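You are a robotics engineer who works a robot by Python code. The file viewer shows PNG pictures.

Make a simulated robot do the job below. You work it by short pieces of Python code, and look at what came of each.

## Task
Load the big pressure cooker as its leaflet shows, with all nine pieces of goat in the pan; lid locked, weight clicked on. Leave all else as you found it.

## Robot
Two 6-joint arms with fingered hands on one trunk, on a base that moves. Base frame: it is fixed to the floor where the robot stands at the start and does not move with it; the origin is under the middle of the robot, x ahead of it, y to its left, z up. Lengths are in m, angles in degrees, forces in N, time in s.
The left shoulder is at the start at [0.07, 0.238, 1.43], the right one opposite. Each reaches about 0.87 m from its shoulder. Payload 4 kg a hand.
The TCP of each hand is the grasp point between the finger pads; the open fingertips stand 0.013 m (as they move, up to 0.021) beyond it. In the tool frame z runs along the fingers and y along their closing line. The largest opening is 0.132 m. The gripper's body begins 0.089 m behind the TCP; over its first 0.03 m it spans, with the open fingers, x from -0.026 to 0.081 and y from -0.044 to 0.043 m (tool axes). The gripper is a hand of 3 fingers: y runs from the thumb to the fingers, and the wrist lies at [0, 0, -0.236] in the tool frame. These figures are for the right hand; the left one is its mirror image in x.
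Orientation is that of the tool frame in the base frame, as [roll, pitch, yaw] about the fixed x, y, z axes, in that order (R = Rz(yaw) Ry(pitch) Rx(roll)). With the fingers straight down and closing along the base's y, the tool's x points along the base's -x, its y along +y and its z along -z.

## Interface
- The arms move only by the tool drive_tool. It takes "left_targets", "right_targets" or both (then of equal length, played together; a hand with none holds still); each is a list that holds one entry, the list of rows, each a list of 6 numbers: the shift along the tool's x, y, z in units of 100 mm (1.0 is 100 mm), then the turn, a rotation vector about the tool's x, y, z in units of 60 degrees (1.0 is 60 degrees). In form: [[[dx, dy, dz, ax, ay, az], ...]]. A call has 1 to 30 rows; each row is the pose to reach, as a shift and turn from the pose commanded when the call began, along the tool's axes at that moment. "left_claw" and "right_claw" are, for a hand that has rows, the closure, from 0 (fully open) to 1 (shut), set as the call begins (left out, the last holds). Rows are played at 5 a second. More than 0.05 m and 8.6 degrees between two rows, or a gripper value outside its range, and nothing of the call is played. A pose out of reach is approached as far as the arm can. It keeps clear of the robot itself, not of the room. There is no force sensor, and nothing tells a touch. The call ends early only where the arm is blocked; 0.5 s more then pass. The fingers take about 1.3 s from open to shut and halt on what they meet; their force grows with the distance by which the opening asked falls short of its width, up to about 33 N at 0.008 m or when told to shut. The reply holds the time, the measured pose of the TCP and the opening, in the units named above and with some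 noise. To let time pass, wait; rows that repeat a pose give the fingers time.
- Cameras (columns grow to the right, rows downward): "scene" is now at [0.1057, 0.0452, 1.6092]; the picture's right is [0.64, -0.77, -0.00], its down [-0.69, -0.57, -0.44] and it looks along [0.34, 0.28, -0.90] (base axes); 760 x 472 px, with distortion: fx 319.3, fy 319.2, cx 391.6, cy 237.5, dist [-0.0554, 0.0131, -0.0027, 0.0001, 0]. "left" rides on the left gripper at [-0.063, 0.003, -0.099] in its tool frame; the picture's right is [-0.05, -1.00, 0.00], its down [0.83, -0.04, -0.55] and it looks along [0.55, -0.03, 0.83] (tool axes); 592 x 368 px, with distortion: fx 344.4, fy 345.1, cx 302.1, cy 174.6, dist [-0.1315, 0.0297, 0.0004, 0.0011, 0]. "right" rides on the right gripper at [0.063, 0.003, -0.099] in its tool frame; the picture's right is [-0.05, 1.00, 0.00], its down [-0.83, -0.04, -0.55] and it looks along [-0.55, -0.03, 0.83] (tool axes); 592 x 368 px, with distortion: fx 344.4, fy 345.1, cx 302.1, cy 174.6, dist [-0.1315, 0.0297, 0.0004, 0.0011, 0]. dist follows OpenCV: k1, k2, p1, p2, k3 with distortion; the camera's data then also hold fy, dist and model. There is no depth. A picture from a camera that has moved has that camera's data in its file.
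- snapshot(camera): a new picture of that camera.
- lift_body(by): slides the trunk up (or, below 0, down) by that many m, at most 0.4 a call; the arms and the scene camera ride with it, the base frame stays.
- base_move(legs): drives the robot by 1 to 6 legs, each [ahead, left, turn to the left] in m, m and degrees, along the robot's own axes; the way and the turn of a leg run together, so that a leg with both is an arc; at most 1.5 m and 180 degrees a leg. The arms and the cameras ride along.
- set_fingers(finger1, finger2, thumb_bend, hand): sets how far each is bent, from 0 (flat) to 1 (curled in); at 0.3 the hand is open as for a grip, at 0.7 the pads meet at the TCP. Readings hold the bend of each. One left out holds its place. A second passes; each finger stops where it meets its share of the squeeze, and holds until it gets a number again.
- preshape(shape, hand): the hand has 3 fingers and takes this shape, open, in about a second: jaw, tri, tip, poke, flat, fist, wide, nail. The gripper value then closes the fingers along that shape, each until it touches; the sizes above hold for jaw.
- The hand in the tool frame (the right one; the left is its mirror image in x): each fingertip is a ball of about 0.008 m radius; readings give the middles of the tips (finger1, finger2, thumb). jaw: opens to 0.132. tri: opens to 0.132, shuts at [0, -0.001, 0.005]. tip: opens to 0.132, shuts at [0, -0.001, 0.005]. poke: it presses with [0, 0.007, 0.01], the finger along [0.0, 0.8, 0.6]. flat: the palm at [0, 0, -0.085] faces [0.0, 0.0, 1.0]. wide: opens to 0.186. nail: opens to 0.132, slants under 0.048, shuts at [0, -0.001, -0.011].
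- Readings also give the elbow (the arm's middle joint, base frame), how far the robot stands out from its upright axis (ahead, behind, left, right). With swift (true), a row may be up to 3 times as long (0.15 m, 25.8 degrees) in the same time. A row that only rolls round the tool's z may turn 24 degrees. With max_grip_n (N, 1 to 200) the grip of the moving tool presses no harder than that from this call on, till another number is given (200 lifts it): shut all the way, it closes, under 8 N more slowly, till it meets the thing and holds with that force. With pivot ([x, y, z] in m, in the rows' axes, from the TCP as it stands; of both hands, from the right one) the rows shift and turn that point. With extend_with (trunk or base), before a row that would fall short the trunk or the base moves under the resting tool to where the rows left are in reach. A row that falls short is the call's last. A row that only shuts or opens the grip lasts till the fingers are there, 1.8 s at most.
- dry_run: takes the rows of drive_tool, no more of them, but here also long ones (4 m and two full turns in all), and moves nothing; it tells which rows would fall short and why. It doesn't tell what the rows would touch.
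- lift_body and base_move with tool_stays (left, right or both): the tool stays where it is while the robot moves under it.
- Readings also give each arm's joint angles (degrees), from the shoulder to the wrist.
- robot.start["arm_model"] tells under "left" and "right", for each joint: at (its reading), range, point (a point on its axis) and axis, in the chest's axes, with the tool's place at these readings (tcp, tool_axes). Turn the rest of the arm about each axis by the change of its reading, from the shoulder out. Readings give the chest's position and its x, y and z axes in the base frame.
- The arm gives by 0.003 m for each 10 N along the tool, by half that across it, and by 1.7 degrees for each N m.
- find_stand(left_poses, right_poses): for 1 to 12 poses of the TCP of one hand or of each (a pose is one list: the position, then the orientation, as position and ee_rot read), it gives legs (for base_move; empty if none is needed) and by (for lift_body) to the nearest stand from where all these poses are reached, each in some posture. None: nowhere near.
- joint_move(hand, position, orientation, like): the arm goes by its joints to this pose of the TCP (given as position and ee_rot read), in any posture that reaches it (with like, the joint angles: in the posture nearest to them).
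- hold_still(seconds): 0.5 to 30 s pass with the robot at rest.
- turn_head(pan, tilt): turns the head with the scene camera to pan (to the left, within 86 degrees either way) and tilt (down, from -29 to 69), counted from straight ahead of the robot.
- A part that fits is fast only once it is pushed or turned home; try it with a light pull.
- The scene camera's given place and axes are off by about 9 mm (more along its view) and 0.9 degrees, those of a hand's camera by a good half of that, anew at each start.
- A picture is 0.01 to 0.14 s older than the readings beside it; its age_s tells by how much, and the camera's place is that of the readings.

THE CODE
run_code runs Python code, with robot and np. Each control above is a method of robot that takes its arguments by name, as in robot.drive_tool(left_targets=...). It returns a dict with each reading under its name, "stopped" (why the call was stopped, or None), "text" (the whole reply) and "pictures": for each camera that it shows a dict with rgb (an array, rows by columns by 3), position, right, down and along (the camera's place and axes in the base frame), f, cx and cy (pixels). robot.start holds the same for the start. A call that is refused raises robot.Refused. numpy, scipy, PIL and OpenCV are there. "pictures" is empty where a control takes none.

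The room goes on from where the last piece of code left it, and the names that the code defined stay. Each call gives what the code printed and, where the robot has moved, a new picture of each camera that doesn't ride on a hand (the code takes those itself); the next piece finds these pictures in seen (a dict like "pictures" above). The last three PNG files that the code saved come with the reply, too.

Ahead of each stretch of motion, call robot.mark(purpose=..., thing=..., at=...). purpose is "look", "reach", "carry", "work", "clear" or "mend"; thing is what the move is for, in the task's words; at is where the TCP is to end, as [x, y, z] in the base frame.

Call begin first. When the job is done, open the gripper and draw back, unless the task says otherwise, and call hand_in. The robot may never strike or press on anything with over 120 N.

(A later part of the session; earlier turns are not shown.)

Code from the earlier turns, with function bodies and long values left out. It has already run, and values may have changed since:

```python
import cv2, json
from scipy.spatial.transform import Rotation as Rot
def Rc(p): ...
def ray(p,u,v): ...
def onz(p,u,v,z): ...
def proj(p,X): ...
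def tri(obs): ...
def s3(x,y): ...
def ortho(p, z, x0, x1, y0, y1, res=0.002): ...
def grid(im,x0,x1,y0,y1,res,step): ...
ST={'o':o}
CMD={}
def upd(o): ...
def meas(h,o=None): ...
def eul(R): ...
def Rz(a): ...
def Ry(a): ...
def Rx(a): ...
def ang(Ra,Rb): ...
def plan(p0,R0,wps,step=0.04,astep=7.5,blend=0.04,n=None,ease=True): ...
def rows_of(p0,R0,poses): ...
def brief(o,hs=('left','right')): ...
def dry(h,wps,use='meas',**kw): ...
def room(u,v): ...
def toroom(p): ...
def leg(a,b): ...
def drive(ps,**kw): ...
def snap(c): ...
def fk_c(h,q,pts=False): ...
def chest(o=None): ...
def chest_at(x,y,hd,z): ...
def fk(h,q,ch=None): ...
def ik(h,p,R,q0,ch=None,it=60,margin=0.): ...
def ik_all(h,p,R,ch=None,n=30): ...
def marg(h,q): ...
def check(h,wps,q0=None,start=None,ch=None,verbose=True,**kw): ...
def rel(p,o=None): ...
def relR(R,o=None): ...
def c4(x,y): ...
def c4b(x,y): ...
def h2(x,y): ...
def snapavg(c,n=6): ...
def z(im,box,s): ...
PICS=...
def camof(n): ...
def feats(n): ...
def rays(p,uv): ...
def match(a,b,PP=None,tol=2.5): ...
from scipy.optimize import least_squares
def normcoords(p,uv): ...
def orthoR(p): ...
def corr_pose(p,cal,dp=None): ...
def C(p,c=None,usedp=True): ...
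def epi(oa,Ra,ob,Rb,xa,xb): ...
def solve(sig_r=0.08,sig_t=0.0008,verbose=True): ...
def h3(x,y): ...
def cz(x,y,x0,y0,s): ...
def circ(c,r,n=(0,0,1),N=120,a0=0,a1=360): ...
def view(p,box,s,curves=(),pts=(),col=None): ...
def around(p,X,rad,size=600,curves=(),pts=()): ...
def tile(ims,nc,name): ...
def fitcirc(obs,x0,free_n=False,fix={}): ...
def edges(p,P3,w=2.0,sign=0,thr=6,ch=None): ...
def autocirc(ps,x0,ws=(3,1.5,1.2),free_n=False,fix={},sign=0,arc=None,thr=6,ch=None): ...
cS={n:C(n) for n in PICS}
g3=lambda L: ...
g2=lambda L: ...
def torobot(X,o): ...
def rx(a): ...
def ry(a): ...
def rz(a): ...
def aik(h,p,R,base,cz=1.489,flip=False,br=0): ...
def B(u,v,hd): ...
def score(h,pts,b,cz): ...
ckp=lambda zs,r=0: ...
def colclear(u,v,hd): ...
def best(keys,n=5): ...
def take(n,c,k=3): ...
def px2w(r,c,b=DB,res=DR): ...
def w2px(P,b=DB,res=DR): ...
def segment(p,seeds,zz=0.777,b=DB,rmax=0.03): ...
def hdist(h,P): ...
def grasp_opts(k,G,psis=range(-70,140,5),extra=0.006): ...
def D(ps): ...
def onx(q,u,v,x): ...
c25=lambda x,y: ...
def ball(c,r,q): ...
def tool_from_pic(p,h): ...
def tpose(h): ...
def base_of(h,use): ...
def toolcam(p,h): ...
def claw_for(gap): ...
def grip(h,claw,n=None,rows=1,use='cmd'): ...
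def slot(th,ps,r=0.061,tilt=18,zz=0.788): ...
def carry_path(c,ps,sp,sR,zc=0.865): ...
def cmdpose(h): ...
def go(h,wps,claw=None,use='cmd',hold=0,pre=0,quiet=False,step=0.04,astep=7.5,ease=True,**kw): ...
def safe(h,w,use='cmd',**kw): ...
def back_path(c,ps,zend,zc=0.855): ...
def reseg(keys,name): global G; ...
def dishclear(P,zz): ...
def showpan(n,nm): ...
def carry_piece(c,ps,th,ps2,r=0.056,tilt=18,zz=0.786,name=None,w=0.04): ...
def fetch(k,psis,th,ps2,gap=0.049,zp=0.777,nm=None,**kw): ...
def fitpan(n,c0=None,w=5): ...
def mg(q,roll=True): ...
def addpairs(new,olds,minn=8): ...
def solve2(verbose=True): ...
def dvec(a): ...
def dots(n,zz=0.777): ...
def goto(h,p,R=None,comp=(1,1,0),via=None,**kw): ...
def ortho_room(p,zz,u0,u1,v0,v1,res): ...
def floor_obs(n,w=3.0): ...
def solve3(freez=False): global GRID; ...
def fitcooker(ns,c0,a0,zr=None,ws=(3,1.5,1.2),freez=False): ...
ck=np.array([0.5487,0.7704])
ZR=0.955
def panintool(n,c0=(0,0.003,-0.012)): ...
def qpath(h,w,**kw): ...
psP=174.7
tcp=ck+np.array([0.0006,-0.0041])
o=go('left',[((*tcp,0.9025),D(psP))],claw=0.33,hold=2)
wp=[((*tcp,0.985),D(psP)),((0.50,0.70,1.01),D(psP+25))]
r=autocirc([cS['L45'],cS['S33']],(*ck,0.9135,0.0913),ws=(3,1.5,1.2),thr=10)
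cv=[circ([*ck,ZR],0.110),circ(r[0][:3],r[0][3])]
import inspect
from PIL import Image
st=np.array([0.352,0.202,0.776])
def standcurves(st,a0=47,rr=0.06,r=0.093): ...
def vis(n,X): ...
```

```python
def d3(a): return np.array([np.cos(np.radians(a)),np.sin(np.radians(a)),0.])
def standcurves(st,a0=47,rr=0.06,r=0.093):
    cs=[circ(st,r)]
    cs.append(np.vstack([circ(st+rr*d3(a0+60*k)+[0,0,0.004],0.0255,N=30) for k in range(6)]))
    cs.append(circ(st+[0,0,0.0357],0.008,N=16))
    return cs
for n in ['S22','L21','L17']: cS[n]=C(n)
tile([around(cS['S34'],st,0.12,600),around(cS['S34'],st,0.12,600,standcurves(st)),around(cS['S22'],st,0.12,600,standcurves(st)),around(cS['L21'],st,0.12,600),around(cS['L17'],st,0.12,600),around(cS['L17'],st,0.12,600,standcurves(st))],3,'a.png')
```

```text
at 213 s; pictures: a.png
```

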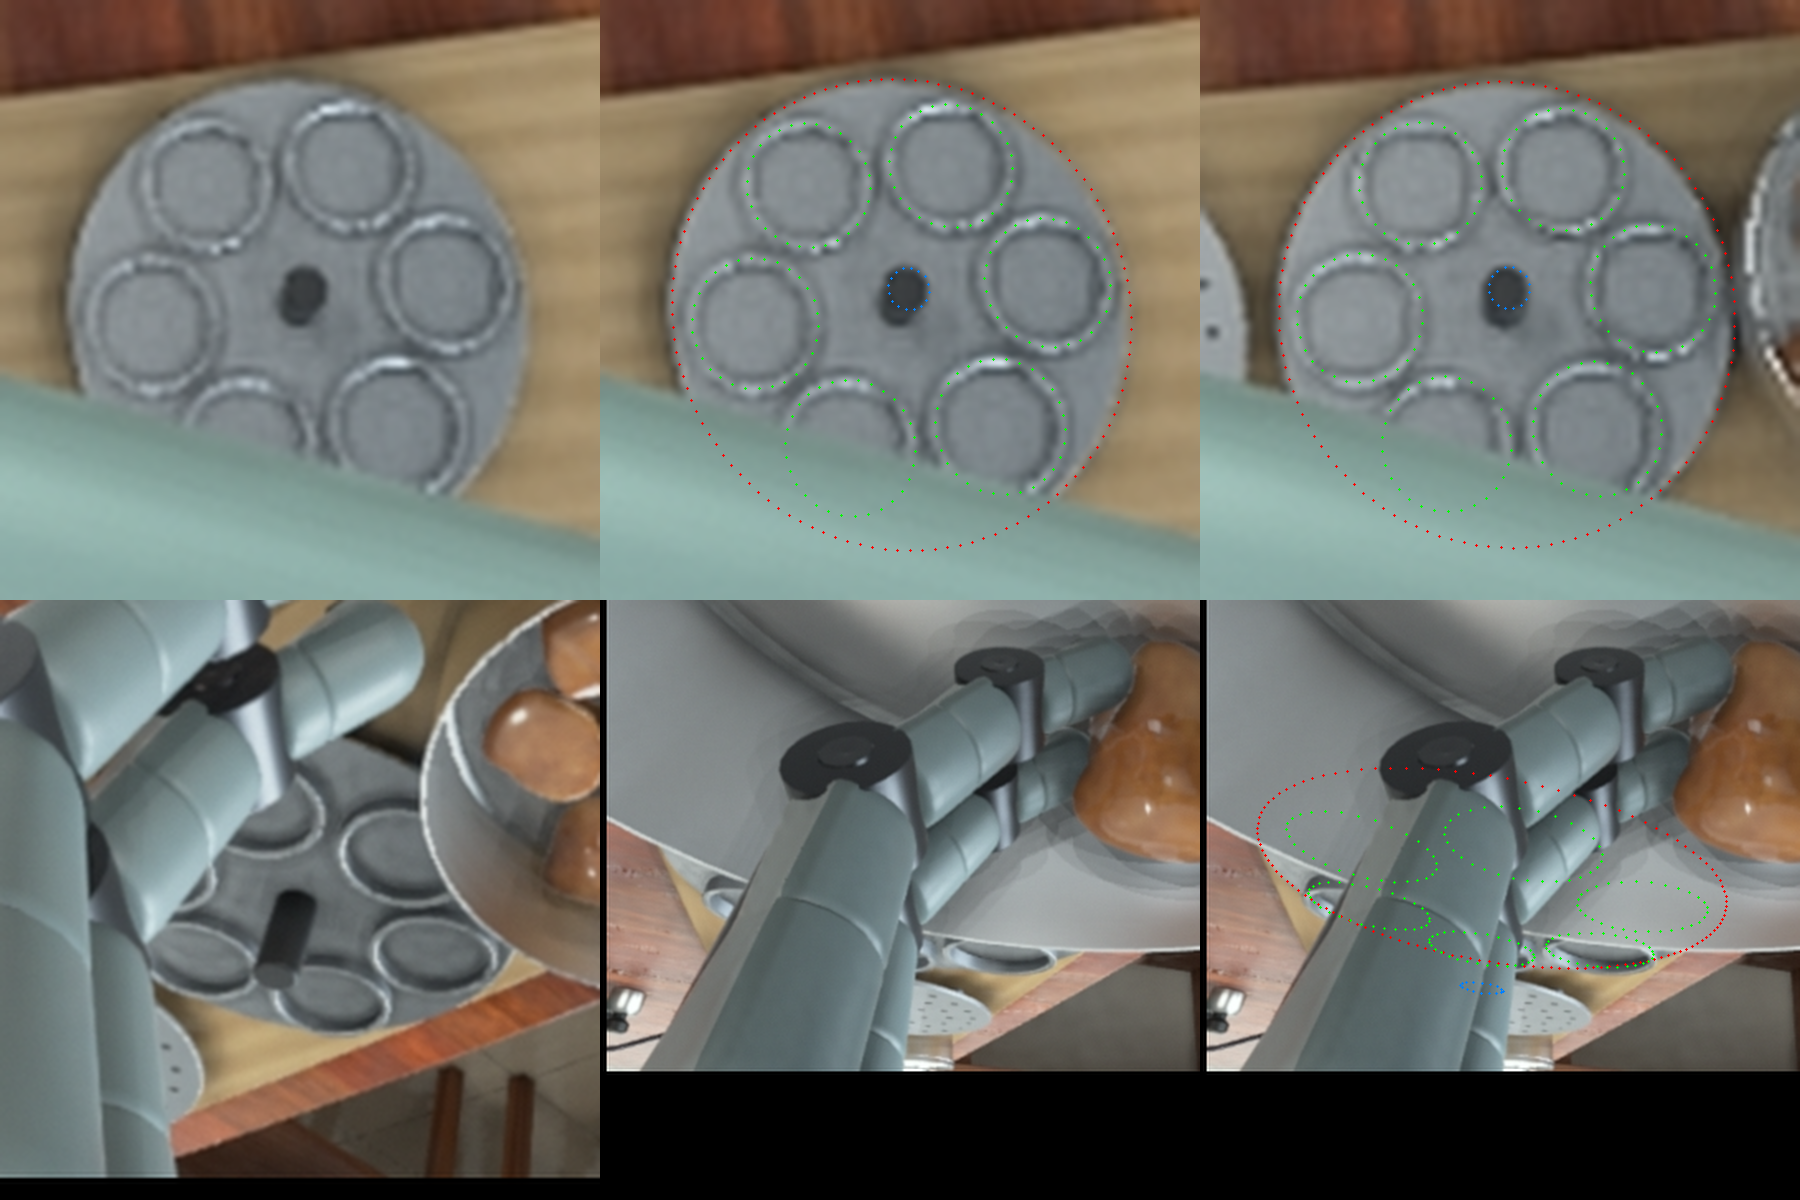

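```python
ims=[]
names=['L3','L4','L5','L6','L7','L8','L9','R3','R4','R5','R6','R7','R8','L10','L11','L0']
for n in names:
    im=cv2.resize(PICS[n]['rgb'].astype(np.uint8),(444,276)).copy(); cv2.putText(im,n,(5,20),0,0.7,(255,0,0),2); ims.append(im)
tile(ims,4,'a.png')
```

```text
at 213 s; pictures: a.png
```

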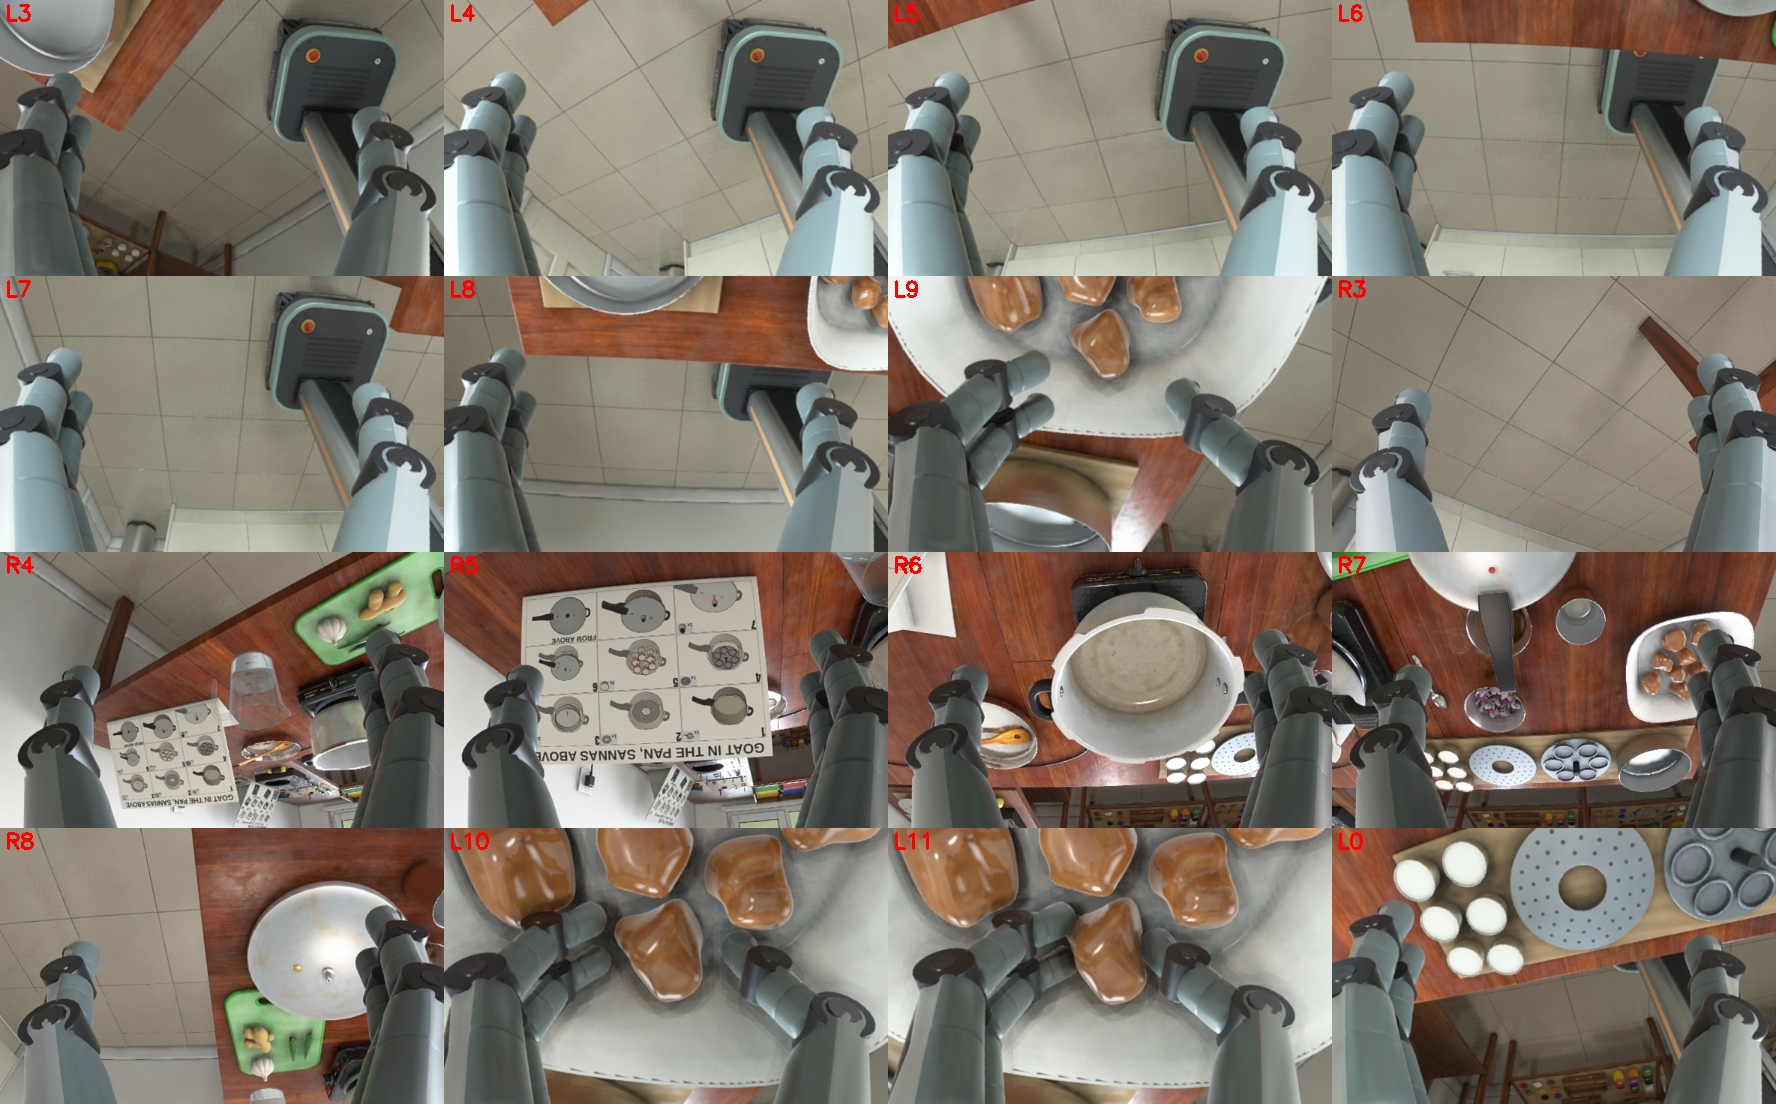

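```python
im=PICS['R5']['rgb'].astype(np.uint8)[20:300,90:450][::-1,::-1]
Image.fromarray(im.copy()).resize((1800,1400),Image.LANCZOS).save('a.png')
```

```text
at 213 s; pictures: a.png
```

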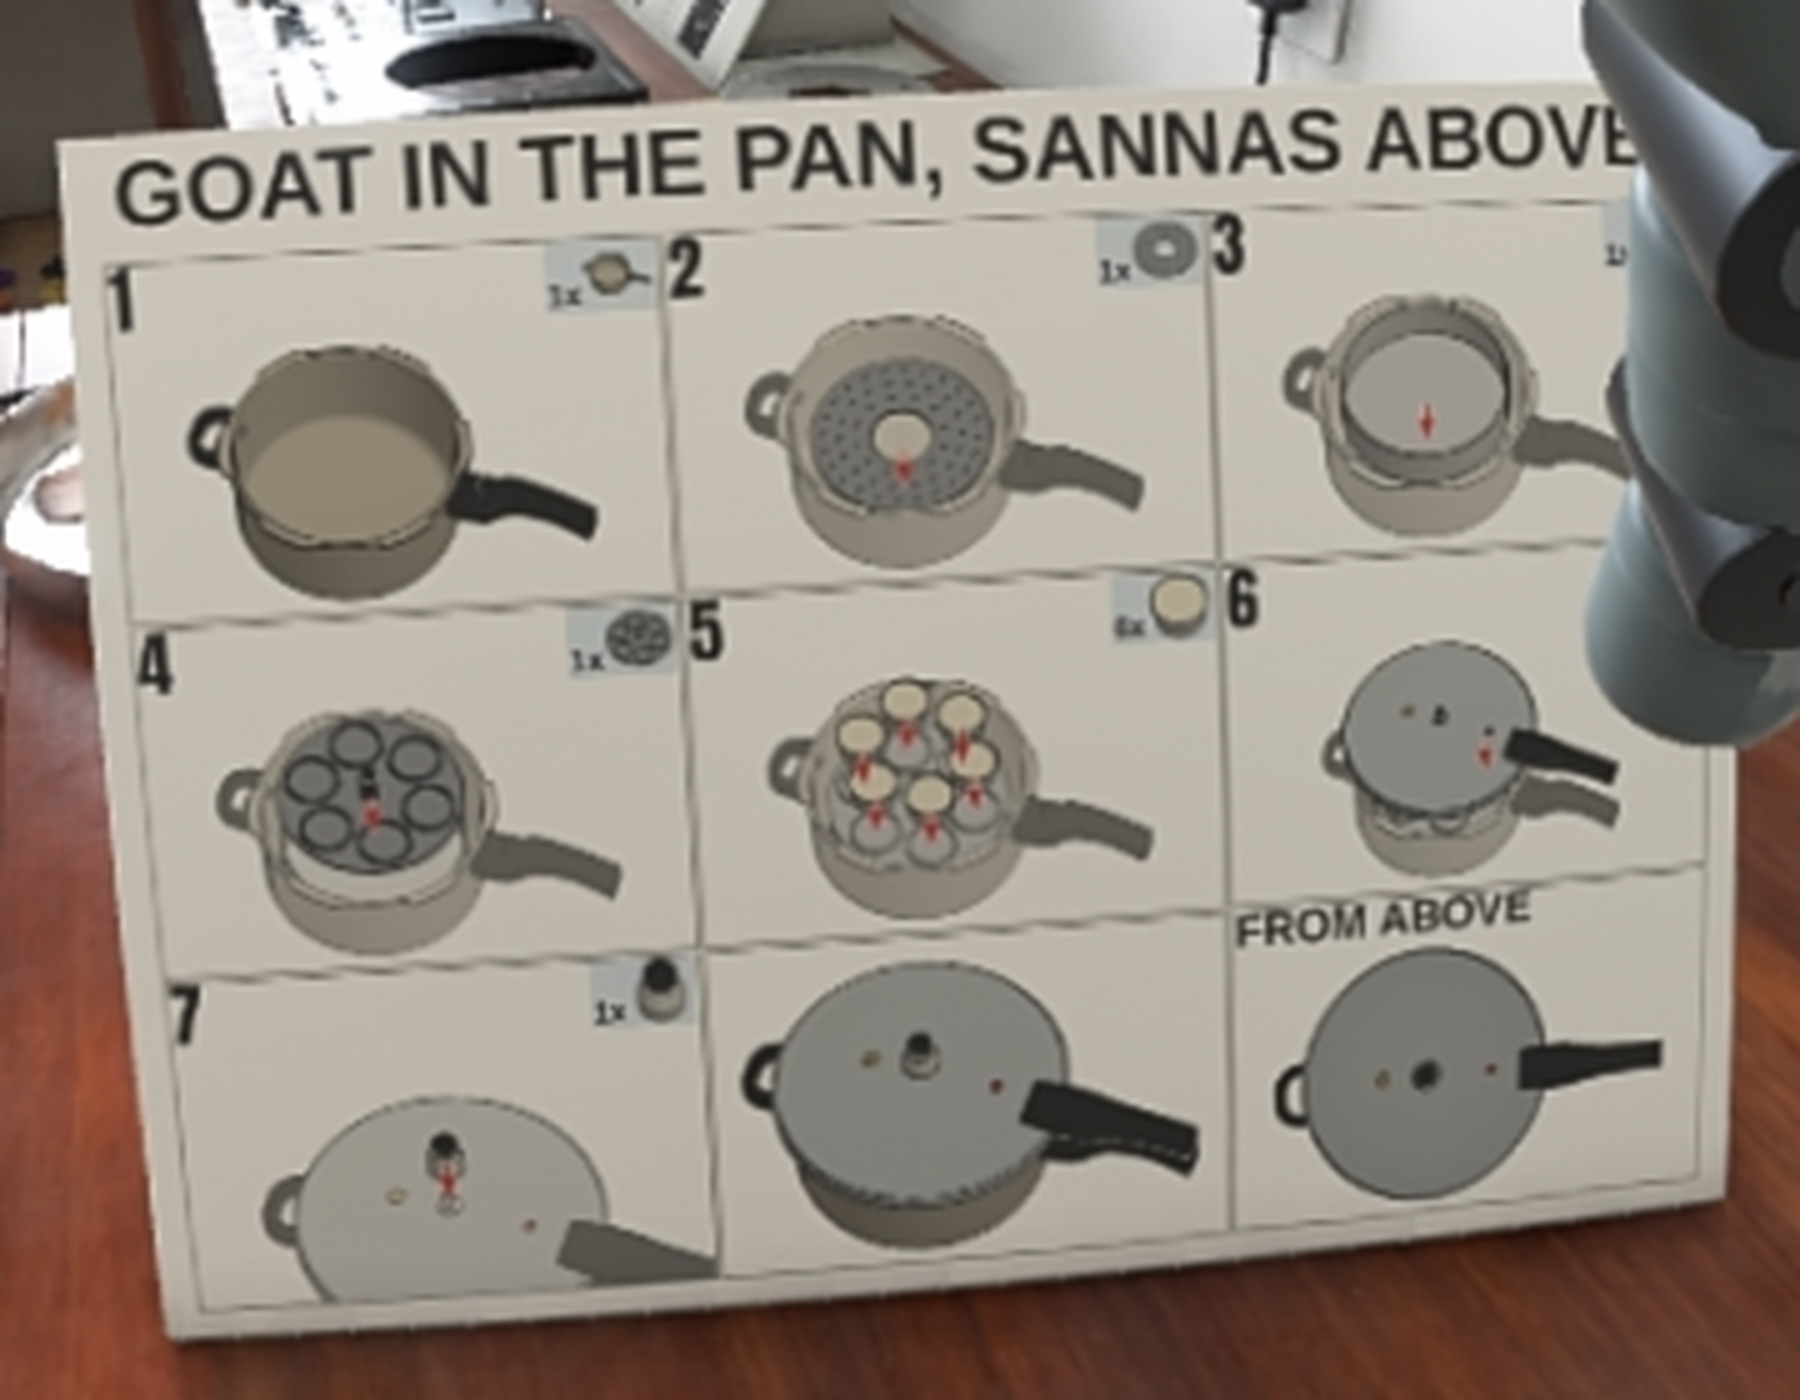

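```python
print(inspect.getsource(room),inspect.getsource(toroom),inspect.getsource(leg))
b0=ST['o']['robot x, y, heading']; print(toroom(b0[:2]) if True else '')
res=[]
for u in np.arange(0.0,0.17,0.02):
  for v in np.arange(-0.1,0.25,0.02):
    for hd in np.arange(-50,0,4):
        b=B(u,v,hd)
        m=min(mg(aik('left',[0.352,0.202,zz],D(180),b,1.476),False) for zz in (0.80,0.88))
        if m>6:
            rp=Rz(-b[2])@(np.array([0.352,0.202,0])-[b[0],b[1],0])
            res.append((np.hypot(b[0]-b0[0],b[1]-b0[1])+abs(b[2]-b0[2])*0.004,u,v,hd,m,rp[:2].round(3)))
res.sort(key=lambda r:r[0])
for r in res[:25]: print(np.round(r[:5],3),r[5])
for b in [B(0.04,0.07,-30),B(0.08,0.04,-22),B(0.1,0.02,-22),B(0.1,0.06,-30)]:
    rp=Rz(-b[2])@(np.array([0.352,0.202,0])-[b[0],b[1],0]); print(np.round(b,3),rp.round(3))
    for zz in (0.8,0.88,0.95,1.02): print(zz,aik('left',[0.352,0.202,zz],D(180),b,1.476).round(0))
```

```text
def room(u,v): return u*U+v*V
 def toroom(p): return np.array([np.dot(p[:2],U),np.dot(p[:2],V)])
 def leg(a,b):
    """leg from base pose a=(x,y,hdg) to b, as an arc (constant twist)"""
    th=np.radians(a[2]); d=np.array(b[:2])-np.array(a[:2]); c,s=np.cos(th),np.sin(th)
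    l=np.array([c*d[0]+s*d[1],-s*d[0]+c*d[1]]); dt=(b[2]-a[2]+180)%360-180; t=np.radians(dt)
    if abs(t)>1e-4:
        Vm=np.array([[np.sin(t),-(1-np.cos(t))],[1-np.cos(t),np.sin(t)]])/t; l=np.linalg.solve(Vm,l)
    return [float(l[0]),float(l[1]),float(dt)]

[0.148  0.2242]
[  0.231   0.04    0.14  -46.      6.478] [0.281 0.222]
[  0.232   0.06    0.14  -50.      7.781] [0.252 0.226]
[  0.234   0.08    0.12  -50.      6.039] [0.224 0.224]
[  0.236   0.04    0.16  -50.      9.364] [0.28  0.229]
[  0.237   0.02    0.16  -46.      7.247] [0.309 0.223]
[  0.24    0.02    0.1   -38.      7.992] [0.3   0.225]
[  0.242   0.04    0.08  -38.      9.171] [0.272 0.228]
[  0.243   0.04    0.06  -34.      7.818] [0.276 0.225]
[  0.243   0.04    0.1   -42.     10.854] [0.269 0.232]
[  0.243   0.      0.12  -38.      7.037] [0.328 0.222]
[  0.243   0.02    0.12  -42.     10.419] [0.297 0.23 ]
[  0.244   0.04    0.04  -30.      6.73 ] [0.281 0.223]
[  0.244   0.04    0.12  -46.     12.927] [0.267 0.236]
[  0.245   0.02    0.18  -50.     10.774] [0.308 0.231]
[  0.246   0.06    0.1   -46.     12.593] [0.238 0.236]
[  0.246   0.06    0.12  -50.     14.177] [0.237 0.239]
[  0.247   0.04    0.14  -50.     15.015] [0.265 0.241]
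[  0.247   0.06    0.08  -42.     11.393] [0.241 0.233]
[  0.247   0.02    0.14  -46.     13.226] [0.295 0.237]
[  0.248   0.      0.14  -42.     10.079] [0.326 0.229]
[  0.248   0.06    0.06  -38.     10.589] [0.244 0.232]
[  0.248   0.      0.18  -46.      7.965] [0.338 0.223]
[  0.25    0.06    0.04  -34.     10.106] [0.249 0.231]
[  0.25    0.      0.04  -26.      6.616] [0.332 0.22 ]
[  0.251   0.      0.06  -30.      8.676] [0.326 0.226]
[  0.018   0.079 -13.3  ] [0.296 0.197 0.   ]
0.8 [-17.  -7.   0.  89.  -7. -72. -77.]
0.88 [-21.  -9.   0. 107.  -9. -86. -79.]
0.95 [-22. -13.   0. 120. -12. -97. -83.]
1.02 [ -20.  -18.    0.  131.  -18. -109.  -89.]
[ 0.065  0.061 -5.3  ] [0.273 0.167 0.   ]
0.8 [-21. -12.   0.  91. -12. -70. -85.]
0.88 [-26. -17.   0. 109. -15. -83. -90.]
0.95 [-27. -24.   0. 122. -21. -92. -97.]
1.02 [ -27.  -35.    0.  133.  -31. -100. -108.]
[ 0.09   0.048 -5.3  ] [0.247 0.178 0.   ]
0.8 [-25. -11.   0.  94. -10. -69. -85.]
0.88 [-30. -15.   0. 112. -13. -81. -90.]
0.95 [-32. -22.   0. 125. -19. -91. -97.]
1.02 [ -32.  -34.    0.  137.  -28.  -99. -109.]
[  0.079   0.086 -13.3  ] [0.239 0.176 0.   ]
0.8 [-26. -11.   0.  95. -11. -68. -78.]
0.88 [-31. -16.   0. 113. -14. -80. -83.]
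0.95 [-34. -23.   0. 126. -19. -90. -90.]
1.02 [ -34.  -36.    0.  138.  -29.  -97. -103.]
at 213 s; pictures: none, as the robot has not moved
```

```python
def clw(gap): return float(np.clip(1-gap/0.186,0,1))
A3=B(0.03,0.03,-28)
for zz in (0.8,0.86,0.9): print(zz,aik('left',[0.352,0.202,zz],D(190),A3,1.476).round(0))
robot.mark(purpose="reach",thing="cup stand",at=[0.352,0.202,0.802])
o=drive([A3])
p0,R0=cmdpose('left'); CMD['left']=(p0,R0); print(p0)
w=[([0.352,0.215,0.875],D(190)),([0.352,0.202,0.85],D(190),0.02)]
qpath('left',w)
if safe('left',w):
    go('left',w,claw=clw(0.05))
    take('L46','left'); take('S35','scene')
    tile([cv2.resize(view(cS['L46'],np.array([0,0,592,368]),2,standcurves(st)),(1184,736))],1,'a.png')
```

```text
0.8 [-17.  -2.   0.  90.  -2. -72. -69.]
0.86 [-21.  -2.   0. 103.  -2. -83. -69.]
0.9 [-22.  -3.   0. 112.  -3. -90. -70.]
legs [[-0.024, -0.226, -5.5]]
t 215.3 stopped None base [0.0231, 0.039, -11.2] chestz 1.4754
  left [0.4855, 0.4359, 1.0095] [-179.9, 0.0, 13.9] gap 0.1246 q [-11.2, 55.7, 0.0, 100.5, 54.4, -84.8, -56.3]
  right [0.514, -0.3053, 1.0862] [179.7, 2.9, 168.8] gap 0.1322 q [27.0, 0.8, 0.0, 90.6, 1.1, -114.6, -89.8]
[0.4868 0.4358 1.0087]
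n 11 qmin [-22.  -3.   0. 101.  -3. -91. -69.] qmax [-11.  53.   0. 110.  52. -81. -55.] jump 7.9
rows 11 worst 0.0001 margin 20.6 maxjump 7.9 q_end [-20.  -2.   0. 101.  -2. -81. -69.]
left t 218.4 at [0.3526 0.2032 0.8506] err mm [0.6 1.2 0.6] rot err [-0.06  0.33  0.13] gap 0.0506 q [-20.8, -2.4, 0.0, 101.9, -2.2, -81.2, -69.2] chest 1.4754
at 218 s; pictures: scene, a.png
```

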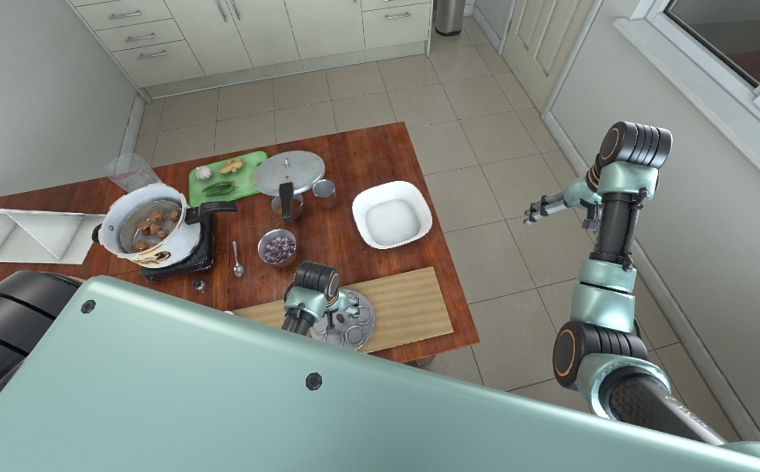

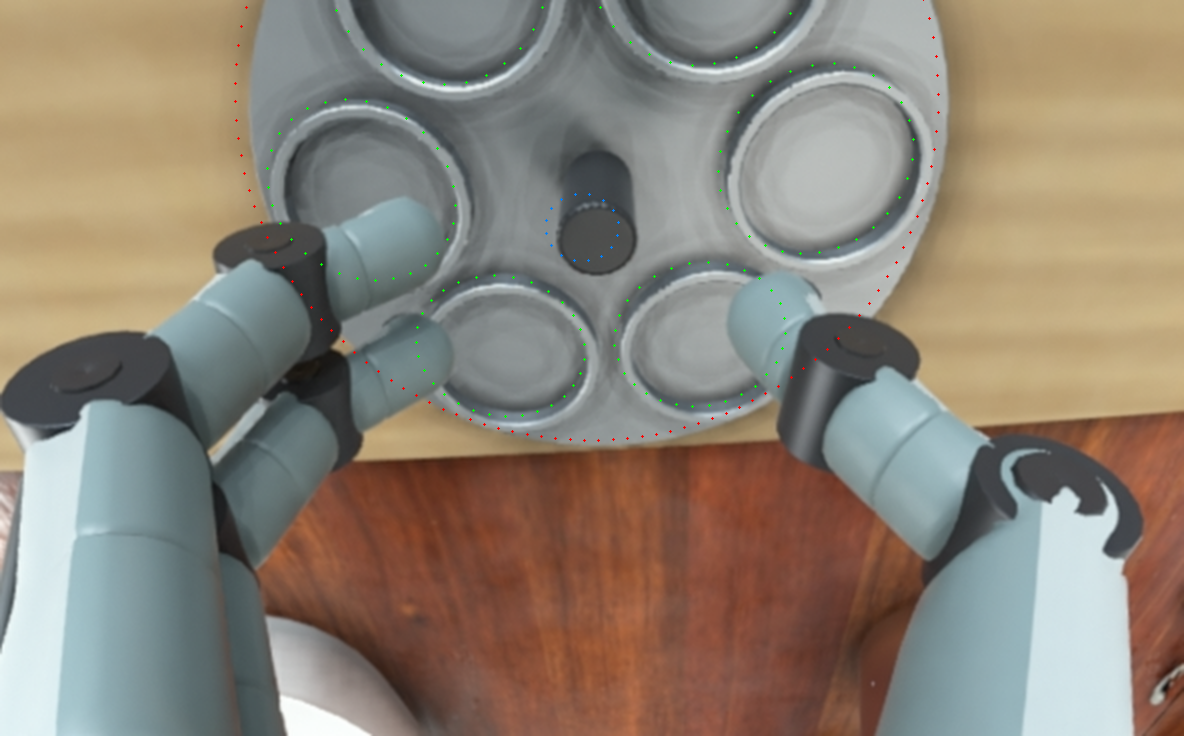

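```python
p=cS['L46']
f=autocirc([p],(0.3545,0.2045,0.776,0.093),ws=(5,2,1.5),fix={'z':0.776},ch=None); print('plate',f)
sc=f[0][:3]
# knob top
print('knob top onz', onz(p,597/2,239/2,0.8117), 'width', np.linalg.norm(onz(p,558/2,239/2,0.8117)-onz(p,636/2,239/2,0.8117)))
o_,r_=ray(p,597/2,239/2); t=np.dot(sc[:2]-o_[:2],r_[:2])/np.dot(r_[:2],r_[:2]); print('knob on axis',o_+t*r_)
im=ortho(p,0.782,sc[0]-0.1,sc[0]+0.1,sc[1]-0.1,sc[1]+0.1,0.0002)
im2=ortho(p,0.776,sc[0]-0.1,sc[0]+0.1,sc[1]-0.1,sc[1]+0.1,0.0002)
def dr(im,c,X,col,res=0.0002,h=0.1):
    for q in X: cv2.circle(im,(int(round((c[1]+h-q[1])/res)),int(round((c[0]+h-q[0])/res))),1,col,-1)
for i in (im,im2):
    dr(i,sc,circ(sc,f[0][3]),(255,0,0))
    for k in range(6): dr(i,sc,circ(sc+0.06*d3(47+60*k),0.0255,N=40),(0,255,0))
tile([im,im2],2,'a.png')
```

```text
plate (array([0.3536, 0.2057, 0.776 , 0.0929]), 0.2, 59)
knob top onz [0.354  0.206  0.8117] width 0.017280178774412094
knob on axis [0.3535 0.2059 0.8127]
at 218 s; pictures: a.png
```

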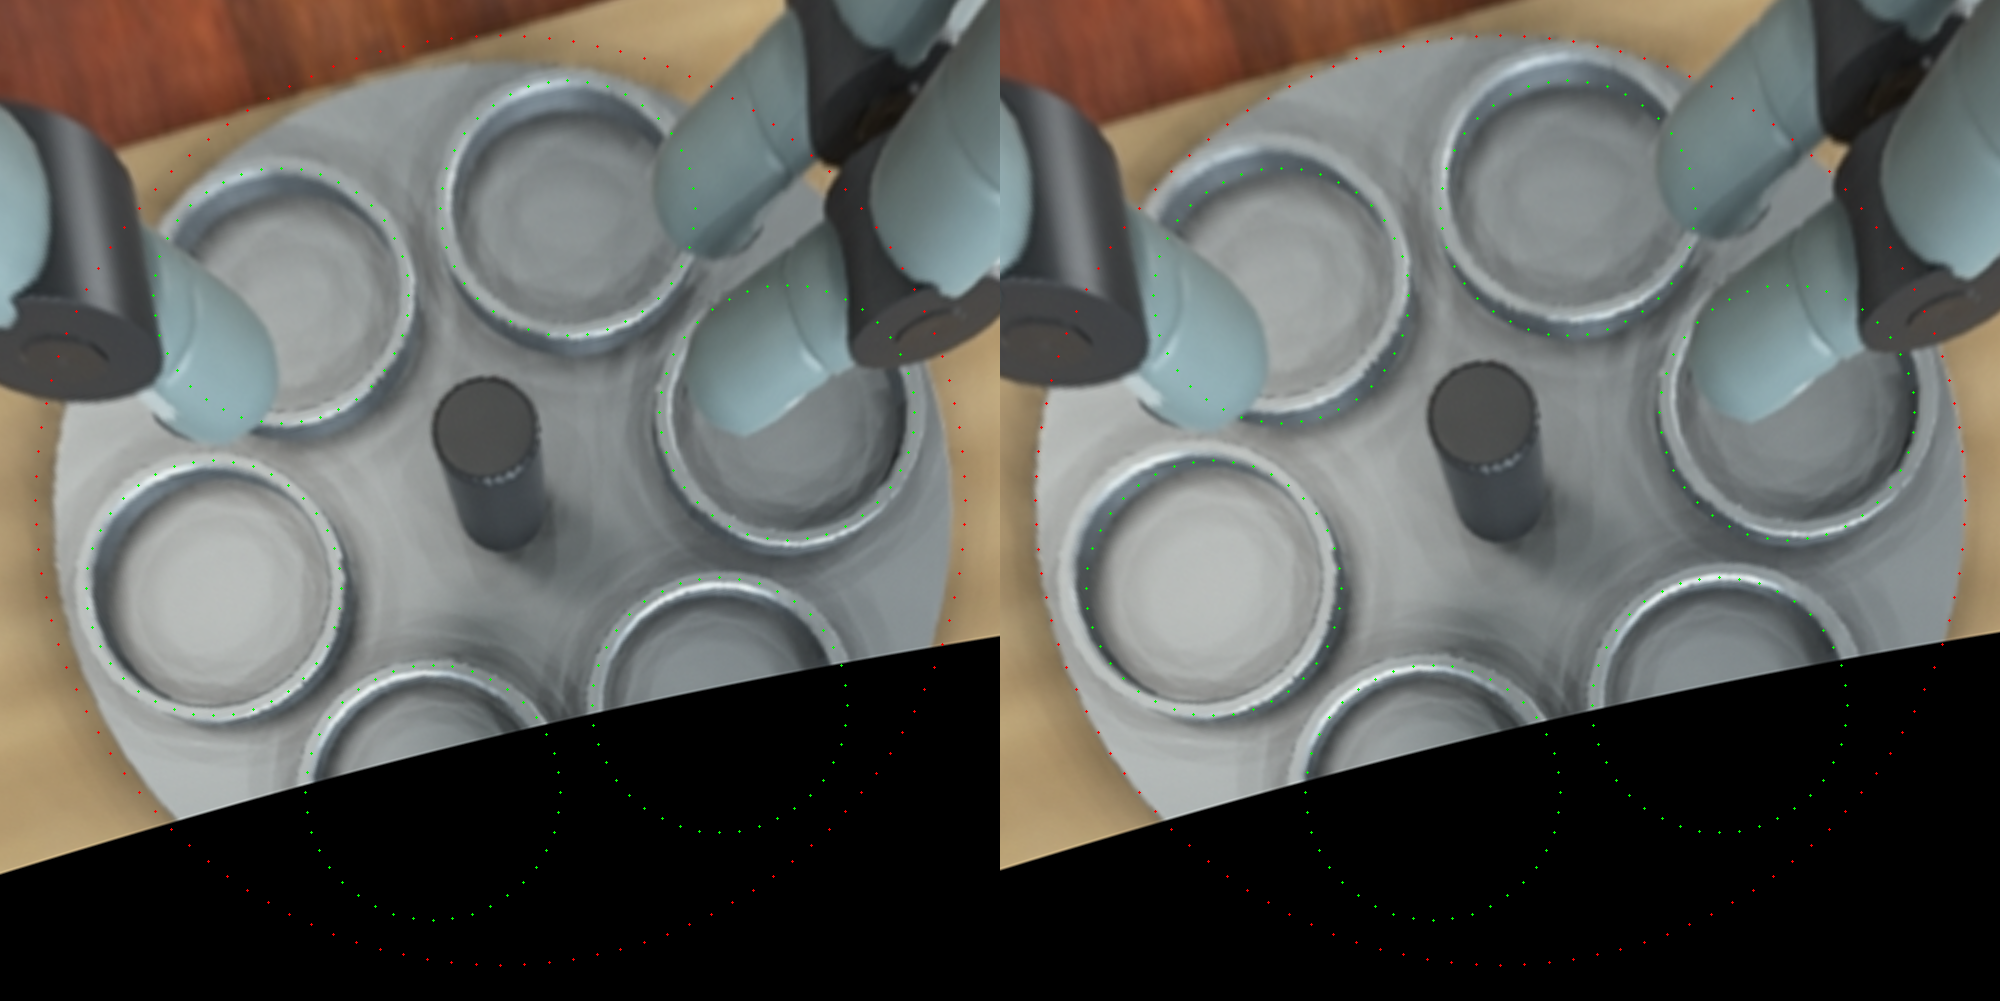

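```python
st=np.array([0.3536,0.2057,0.776])
robot.mark(purpose="reach",thing="cup stand",at=[0.353,0.2078,0.802])
go('left',[([0.353,0.2078,0.825],D(190),0.02),([0.353,0.2078,0.802],D(190),0.012)],claw=clw(0.04))
grip('left',1.0,25)
take('L47','left')
print(tool_from_pic(PICS['L47'],'left')[0])
tile([view(cS['L47'],np.array([0,0,592,368]),2,standcurves(st))],1,'a.png')
```

```text
left t 219.7 at [0.3533 0.2076 0.8036] err mm [ 0.3 -0.2  1.6] rot err [-0.05  0.32  0.19] gap 0.041 q [-18.2, -1.0, 0.0, 90.9, -0.9, -72.9, -68.8] chest 1.4754
 grip: t 222.2 gap 0.0099 tips [[-0.0126, 0.0146, 0.0053], [0.0127, 0.0106, 0.0038], [0.0001, -0.0101, 0.0033]] 
[0.3537 0.2076 0.8035]
at 222 s; pictures: scene, a.png
```

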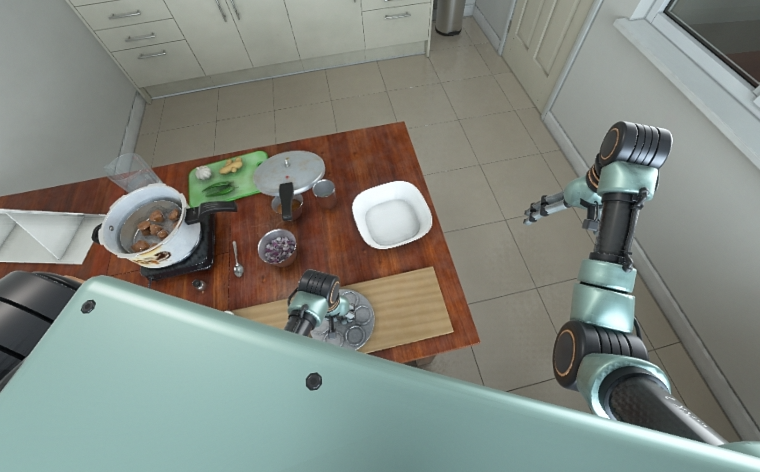

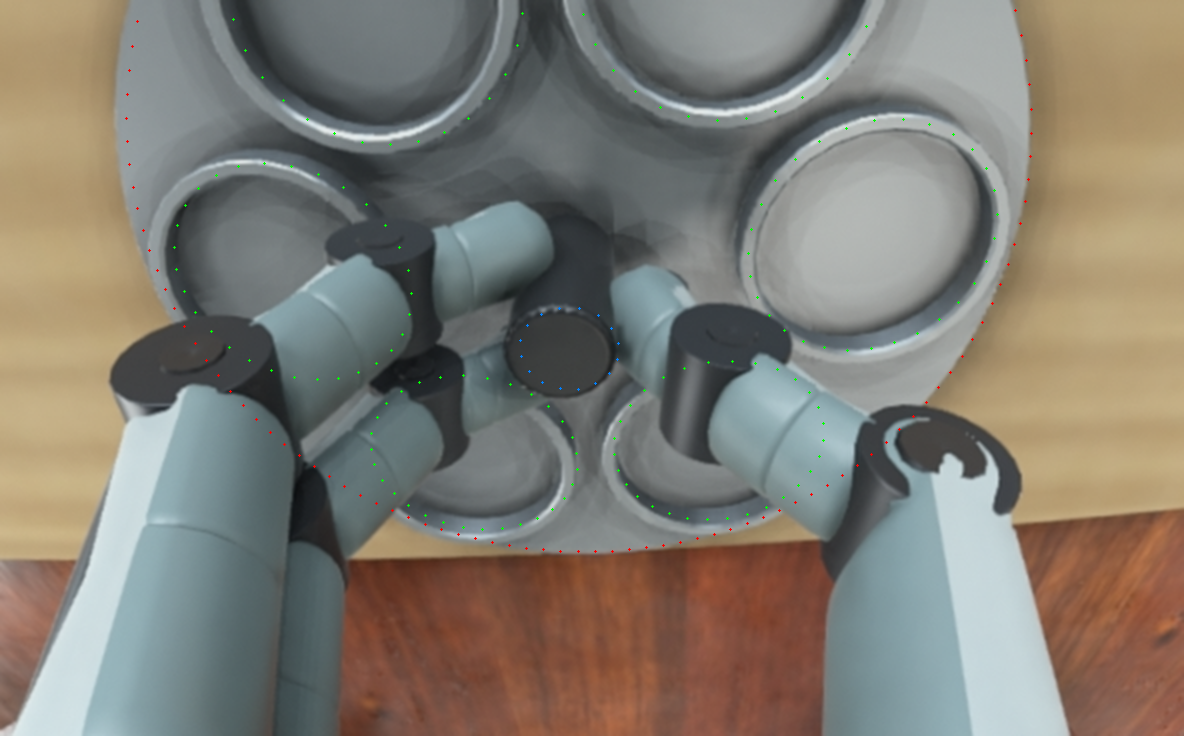

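```python
Bst=B(0.145,0.225,-22); print(Bst)
def torob(p,b): return Rz(-b[2])@(np.array(p,float)-[b[0],b[1],0])
for zz in (0.94,1.0,1.02,1.04): print(zz,aik('left',[0.5484,0.776,zz],D(190),Bst,1.476).round(0))
pr=torob([0.545,0.765,1.025],Bst); pe=rel(pr); print(pr,pe)
dps=ST['o']['robot x, y, heading'][2]-Bst[2]; print(dps)
w=[([0.353,0.2078,0.825],D(190),0.012),([0.36,0.235,0.89],D(190),0.03),([0.45,0.38,1.02],D(190+dps*0.6)),(pe,D(190+dps))]
qpath('left',w); print(safe('left',w))
```

```text
(np.float64(0.07422814478638547), np.float64(0.2571773367184041), -5.300000000000001)
0.94 [  8.  43.   0.  66.  43. -81. -91.]
1.0 [  5.  50.   0.  77.  49. -87. -85.]
1.02 [  5.  52.   0.  80.  52. -89. -83.]
1.04 [  4.  55.   0.  82.  55. -90. -81.]
[0.4219 0.5491 1.025 ] [0.5436 0.4959 1.025 ]
-5.899999999999999
n 15 qmin [-21.  -2.   0.  83.  -2. -94. -80.] qmax [  3.  56.   0. 115.  55. -73. -55.] jump 9.5
rows 15 worst 0.0001 margin 21.1 maxjump 9.3 q_end [  4.  52.   0.  82.  52. -89. -81.]
True
at 222 s; pictures: scene
```

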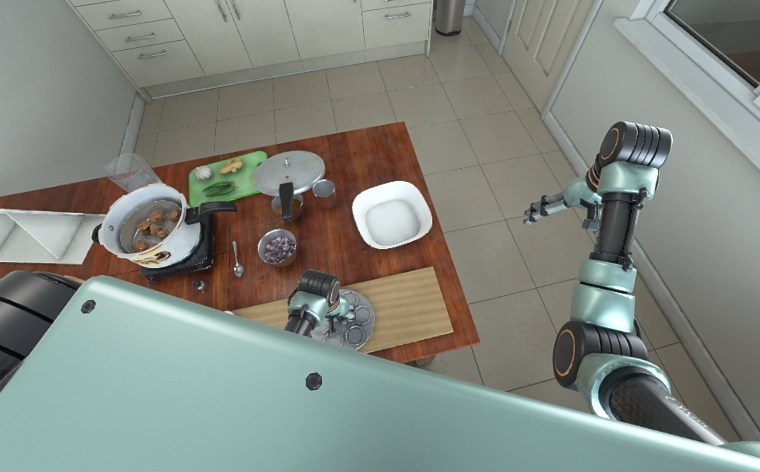

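```python
robot.mark(purpose="carry",thing="cup stand",at=[0.5484,0.776,0.942])
T47=tool_from_pic(PICS['L47'],'left')
f47=autocirc([cS['L47']],(0.3536,0.2042,0.776,0.093),ws=(5,2,1.5),fix={'z':0.776}); print(f47)
stl=T47[1].T@(f47[0][:3]-T47[0]); print('stand in tool',stl)
go('left',w)
take('L48','left'); take('S36','scene')
T=tool_from_pic(PICS['L48'],'left'); sc=T[0]+T[1]@stl
a0=47+np.degrees(np.arctan2(*(T[1]@T47[1].T)[[1,0],0]))
tile([view(cS['L48'],np.array([0,0,592,368]),2,standcurves(sc,a0)),cv2.resize(around(cS['S36'],sc,0.16,736,standcurves(sc,a0)),(736,736))][:1],1,'a.png')
tile([around(cS['S36'],sc,0.16,736,standcurves(sc,a0)),around(cS['S36'],sc,0.16,736)],2,'b.png')
print(ST['o']['left_fingertips'])
```

```text
(array([0.3539, 0.2042, 0.776 , 0.094 ]), 0.21, 56)
stand in tool [-0.0002  0.0034  0.0275]
left t 226.4 at [0.5454 0.4931 1.0265] err mm [ 1.8 -2.8  1.5] rot err [ 0.09  0.03 -0.  ] gap 0.0089 q [3.3, 53.2, 0.0, 83.5, 52.8, -89.3, -79.9] chest 1.4753
[[-0.0127, 0.0147, 0.0047], [0.0119, 0.009, 0.004], [0.0006, -0.0093, 0.003]]
at 226 s; pictures: scene, a.png, b.png
```

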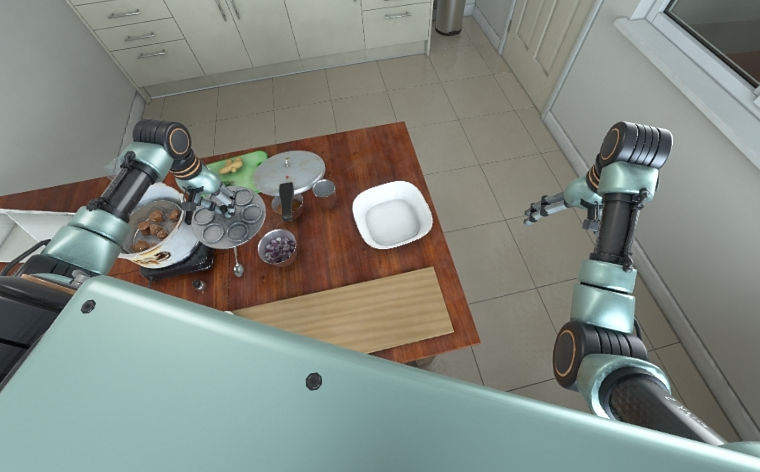

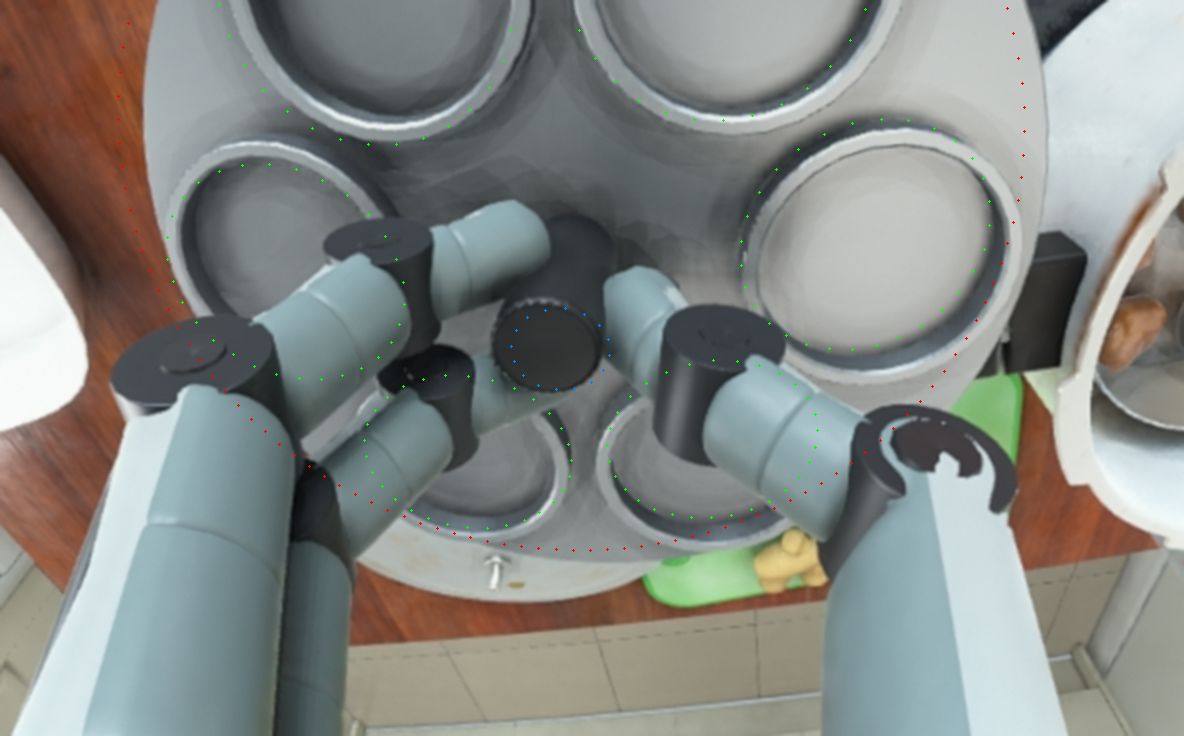

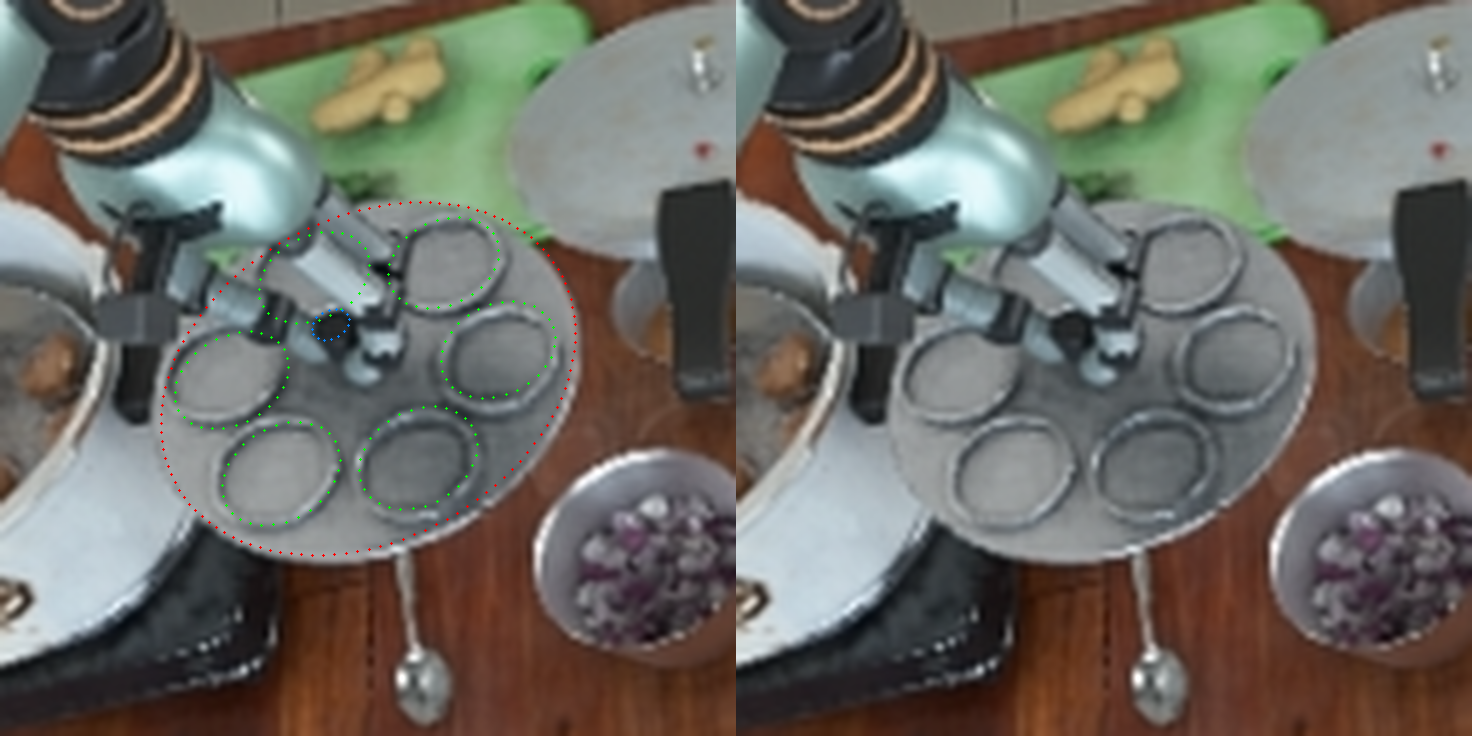

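```python
def standmodel(x,hr=0.0062):
    c=x[:3]; R=Rot.from_rotvec([x[3],x[4],0]).as_matrix()@Rz(x[5]); 
    cs=[(c,0.0932)]
    for k in range(6):
        cc=c+R@(0.06*d3(60*k)+[0,0,hr]); cs.append((cc,0.024)); cs.append((cc,0.027))
    return cs,R[:,2]
def standcv(x):
    cs,n=standmodel(x)
    return [circ(cs[0][0],cs[0][1],n),np.vstack([circ(c,r,n,N=30) for c,r in cs[1:]]),circ(x[:3]+n*0.0362,0.0083,n,N=16)]
def circres(p,uv,c,r,n):
    o=p['position']; rr=rays(p,uv); t=((c-o)@n)/(rr@n); X=o+rr*t[:,None]; rad=X-c; dist=np.linalg.norm(rad,axis=1); rad/=dist[:,None]; tan=np.cross(n,rad)
    nn=np.cross(rr,tan); nn/=np.linalg.norm(nn,axis=1,keepdims=True)
    return (dist-r)*np.abs(np.einsum('ij,ij->i',nn,rad))/t*p['f']
def fitstand(ps,x0,ws=(4,2.5,1.5,1.2),prior=None):
    x=np.array(x0,float)
    for w in ws:
        cs,n=standmodel(x); obs=[]
        for p in ps:
            hand=p['rgb'].shape[1]==592
            for i,(c,r) in enumerate(cs):
                if i>0 and not hand: continue
                if i>0 and w>3: continue
                P3=circ(c,r,n,N=120 if i==0 else 40)
                e=edges(p,P3,w if hand else min(w,2),0 if i==0 else (1 if i%2 else -1),6)
                if len(e)>2: obs.append((p,e,i))
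        def f(y):
            cs,n=standmodel(y); return np.concatenate([circres(p,e,*cs[i],n) for p,e,i in obs]+[(y-x0)*np.array([50,50,50,3,3,0.1])])
        s=least_squares(f,x,loss='cauchy',f_scale=0.5,x_scale=[.001,.001,.001,.01,.01,1]); x=s.x
    return x,np.median(abs(s.fun)).round(2),len(s.fun)
print(fitstand([cS['L46']],np.r_[st,0,0,47]))
print(fitstand([cS['L47']],np.r_[f47[0][:3],0,0,47]))
x48,m,N=fitstand([cS['L48']],np.r_[sc+[0,0.003,0],0.07,0,a0],ws=(6,4,3,2,1.5,1.2)); print(x48,m,N,np.degrees(x48[3:5]))
tile([view(cS['L48'],np.array([0,0,592,368]),2,standcv(x48)),cv2.resize(around(cS['S36'],sc,0.13,736,standcv(x48)),(736,736))][:1],1,'a.png')
tile([around(cS['S36'],sc,0.13,736,standcv(x48))],1,'b.png')
```

```text
(array([ 0.3536,  0.2057,  0.7762, -0.0014,  0.0032, 46.9339]), np.float64(0.37), 270)
(array([ 0.3529,  0.2041,  0.7774,  0.0029, -0.0059, 46.9844]), np.float64(0.34), 207)
[ 0.5446  0.4905  1.0001  0.0858 -0.0297 39.4043] 0.31 196 [ 4.9176 -1.7023]
at 226 s; pictures: a.png, b.png
```

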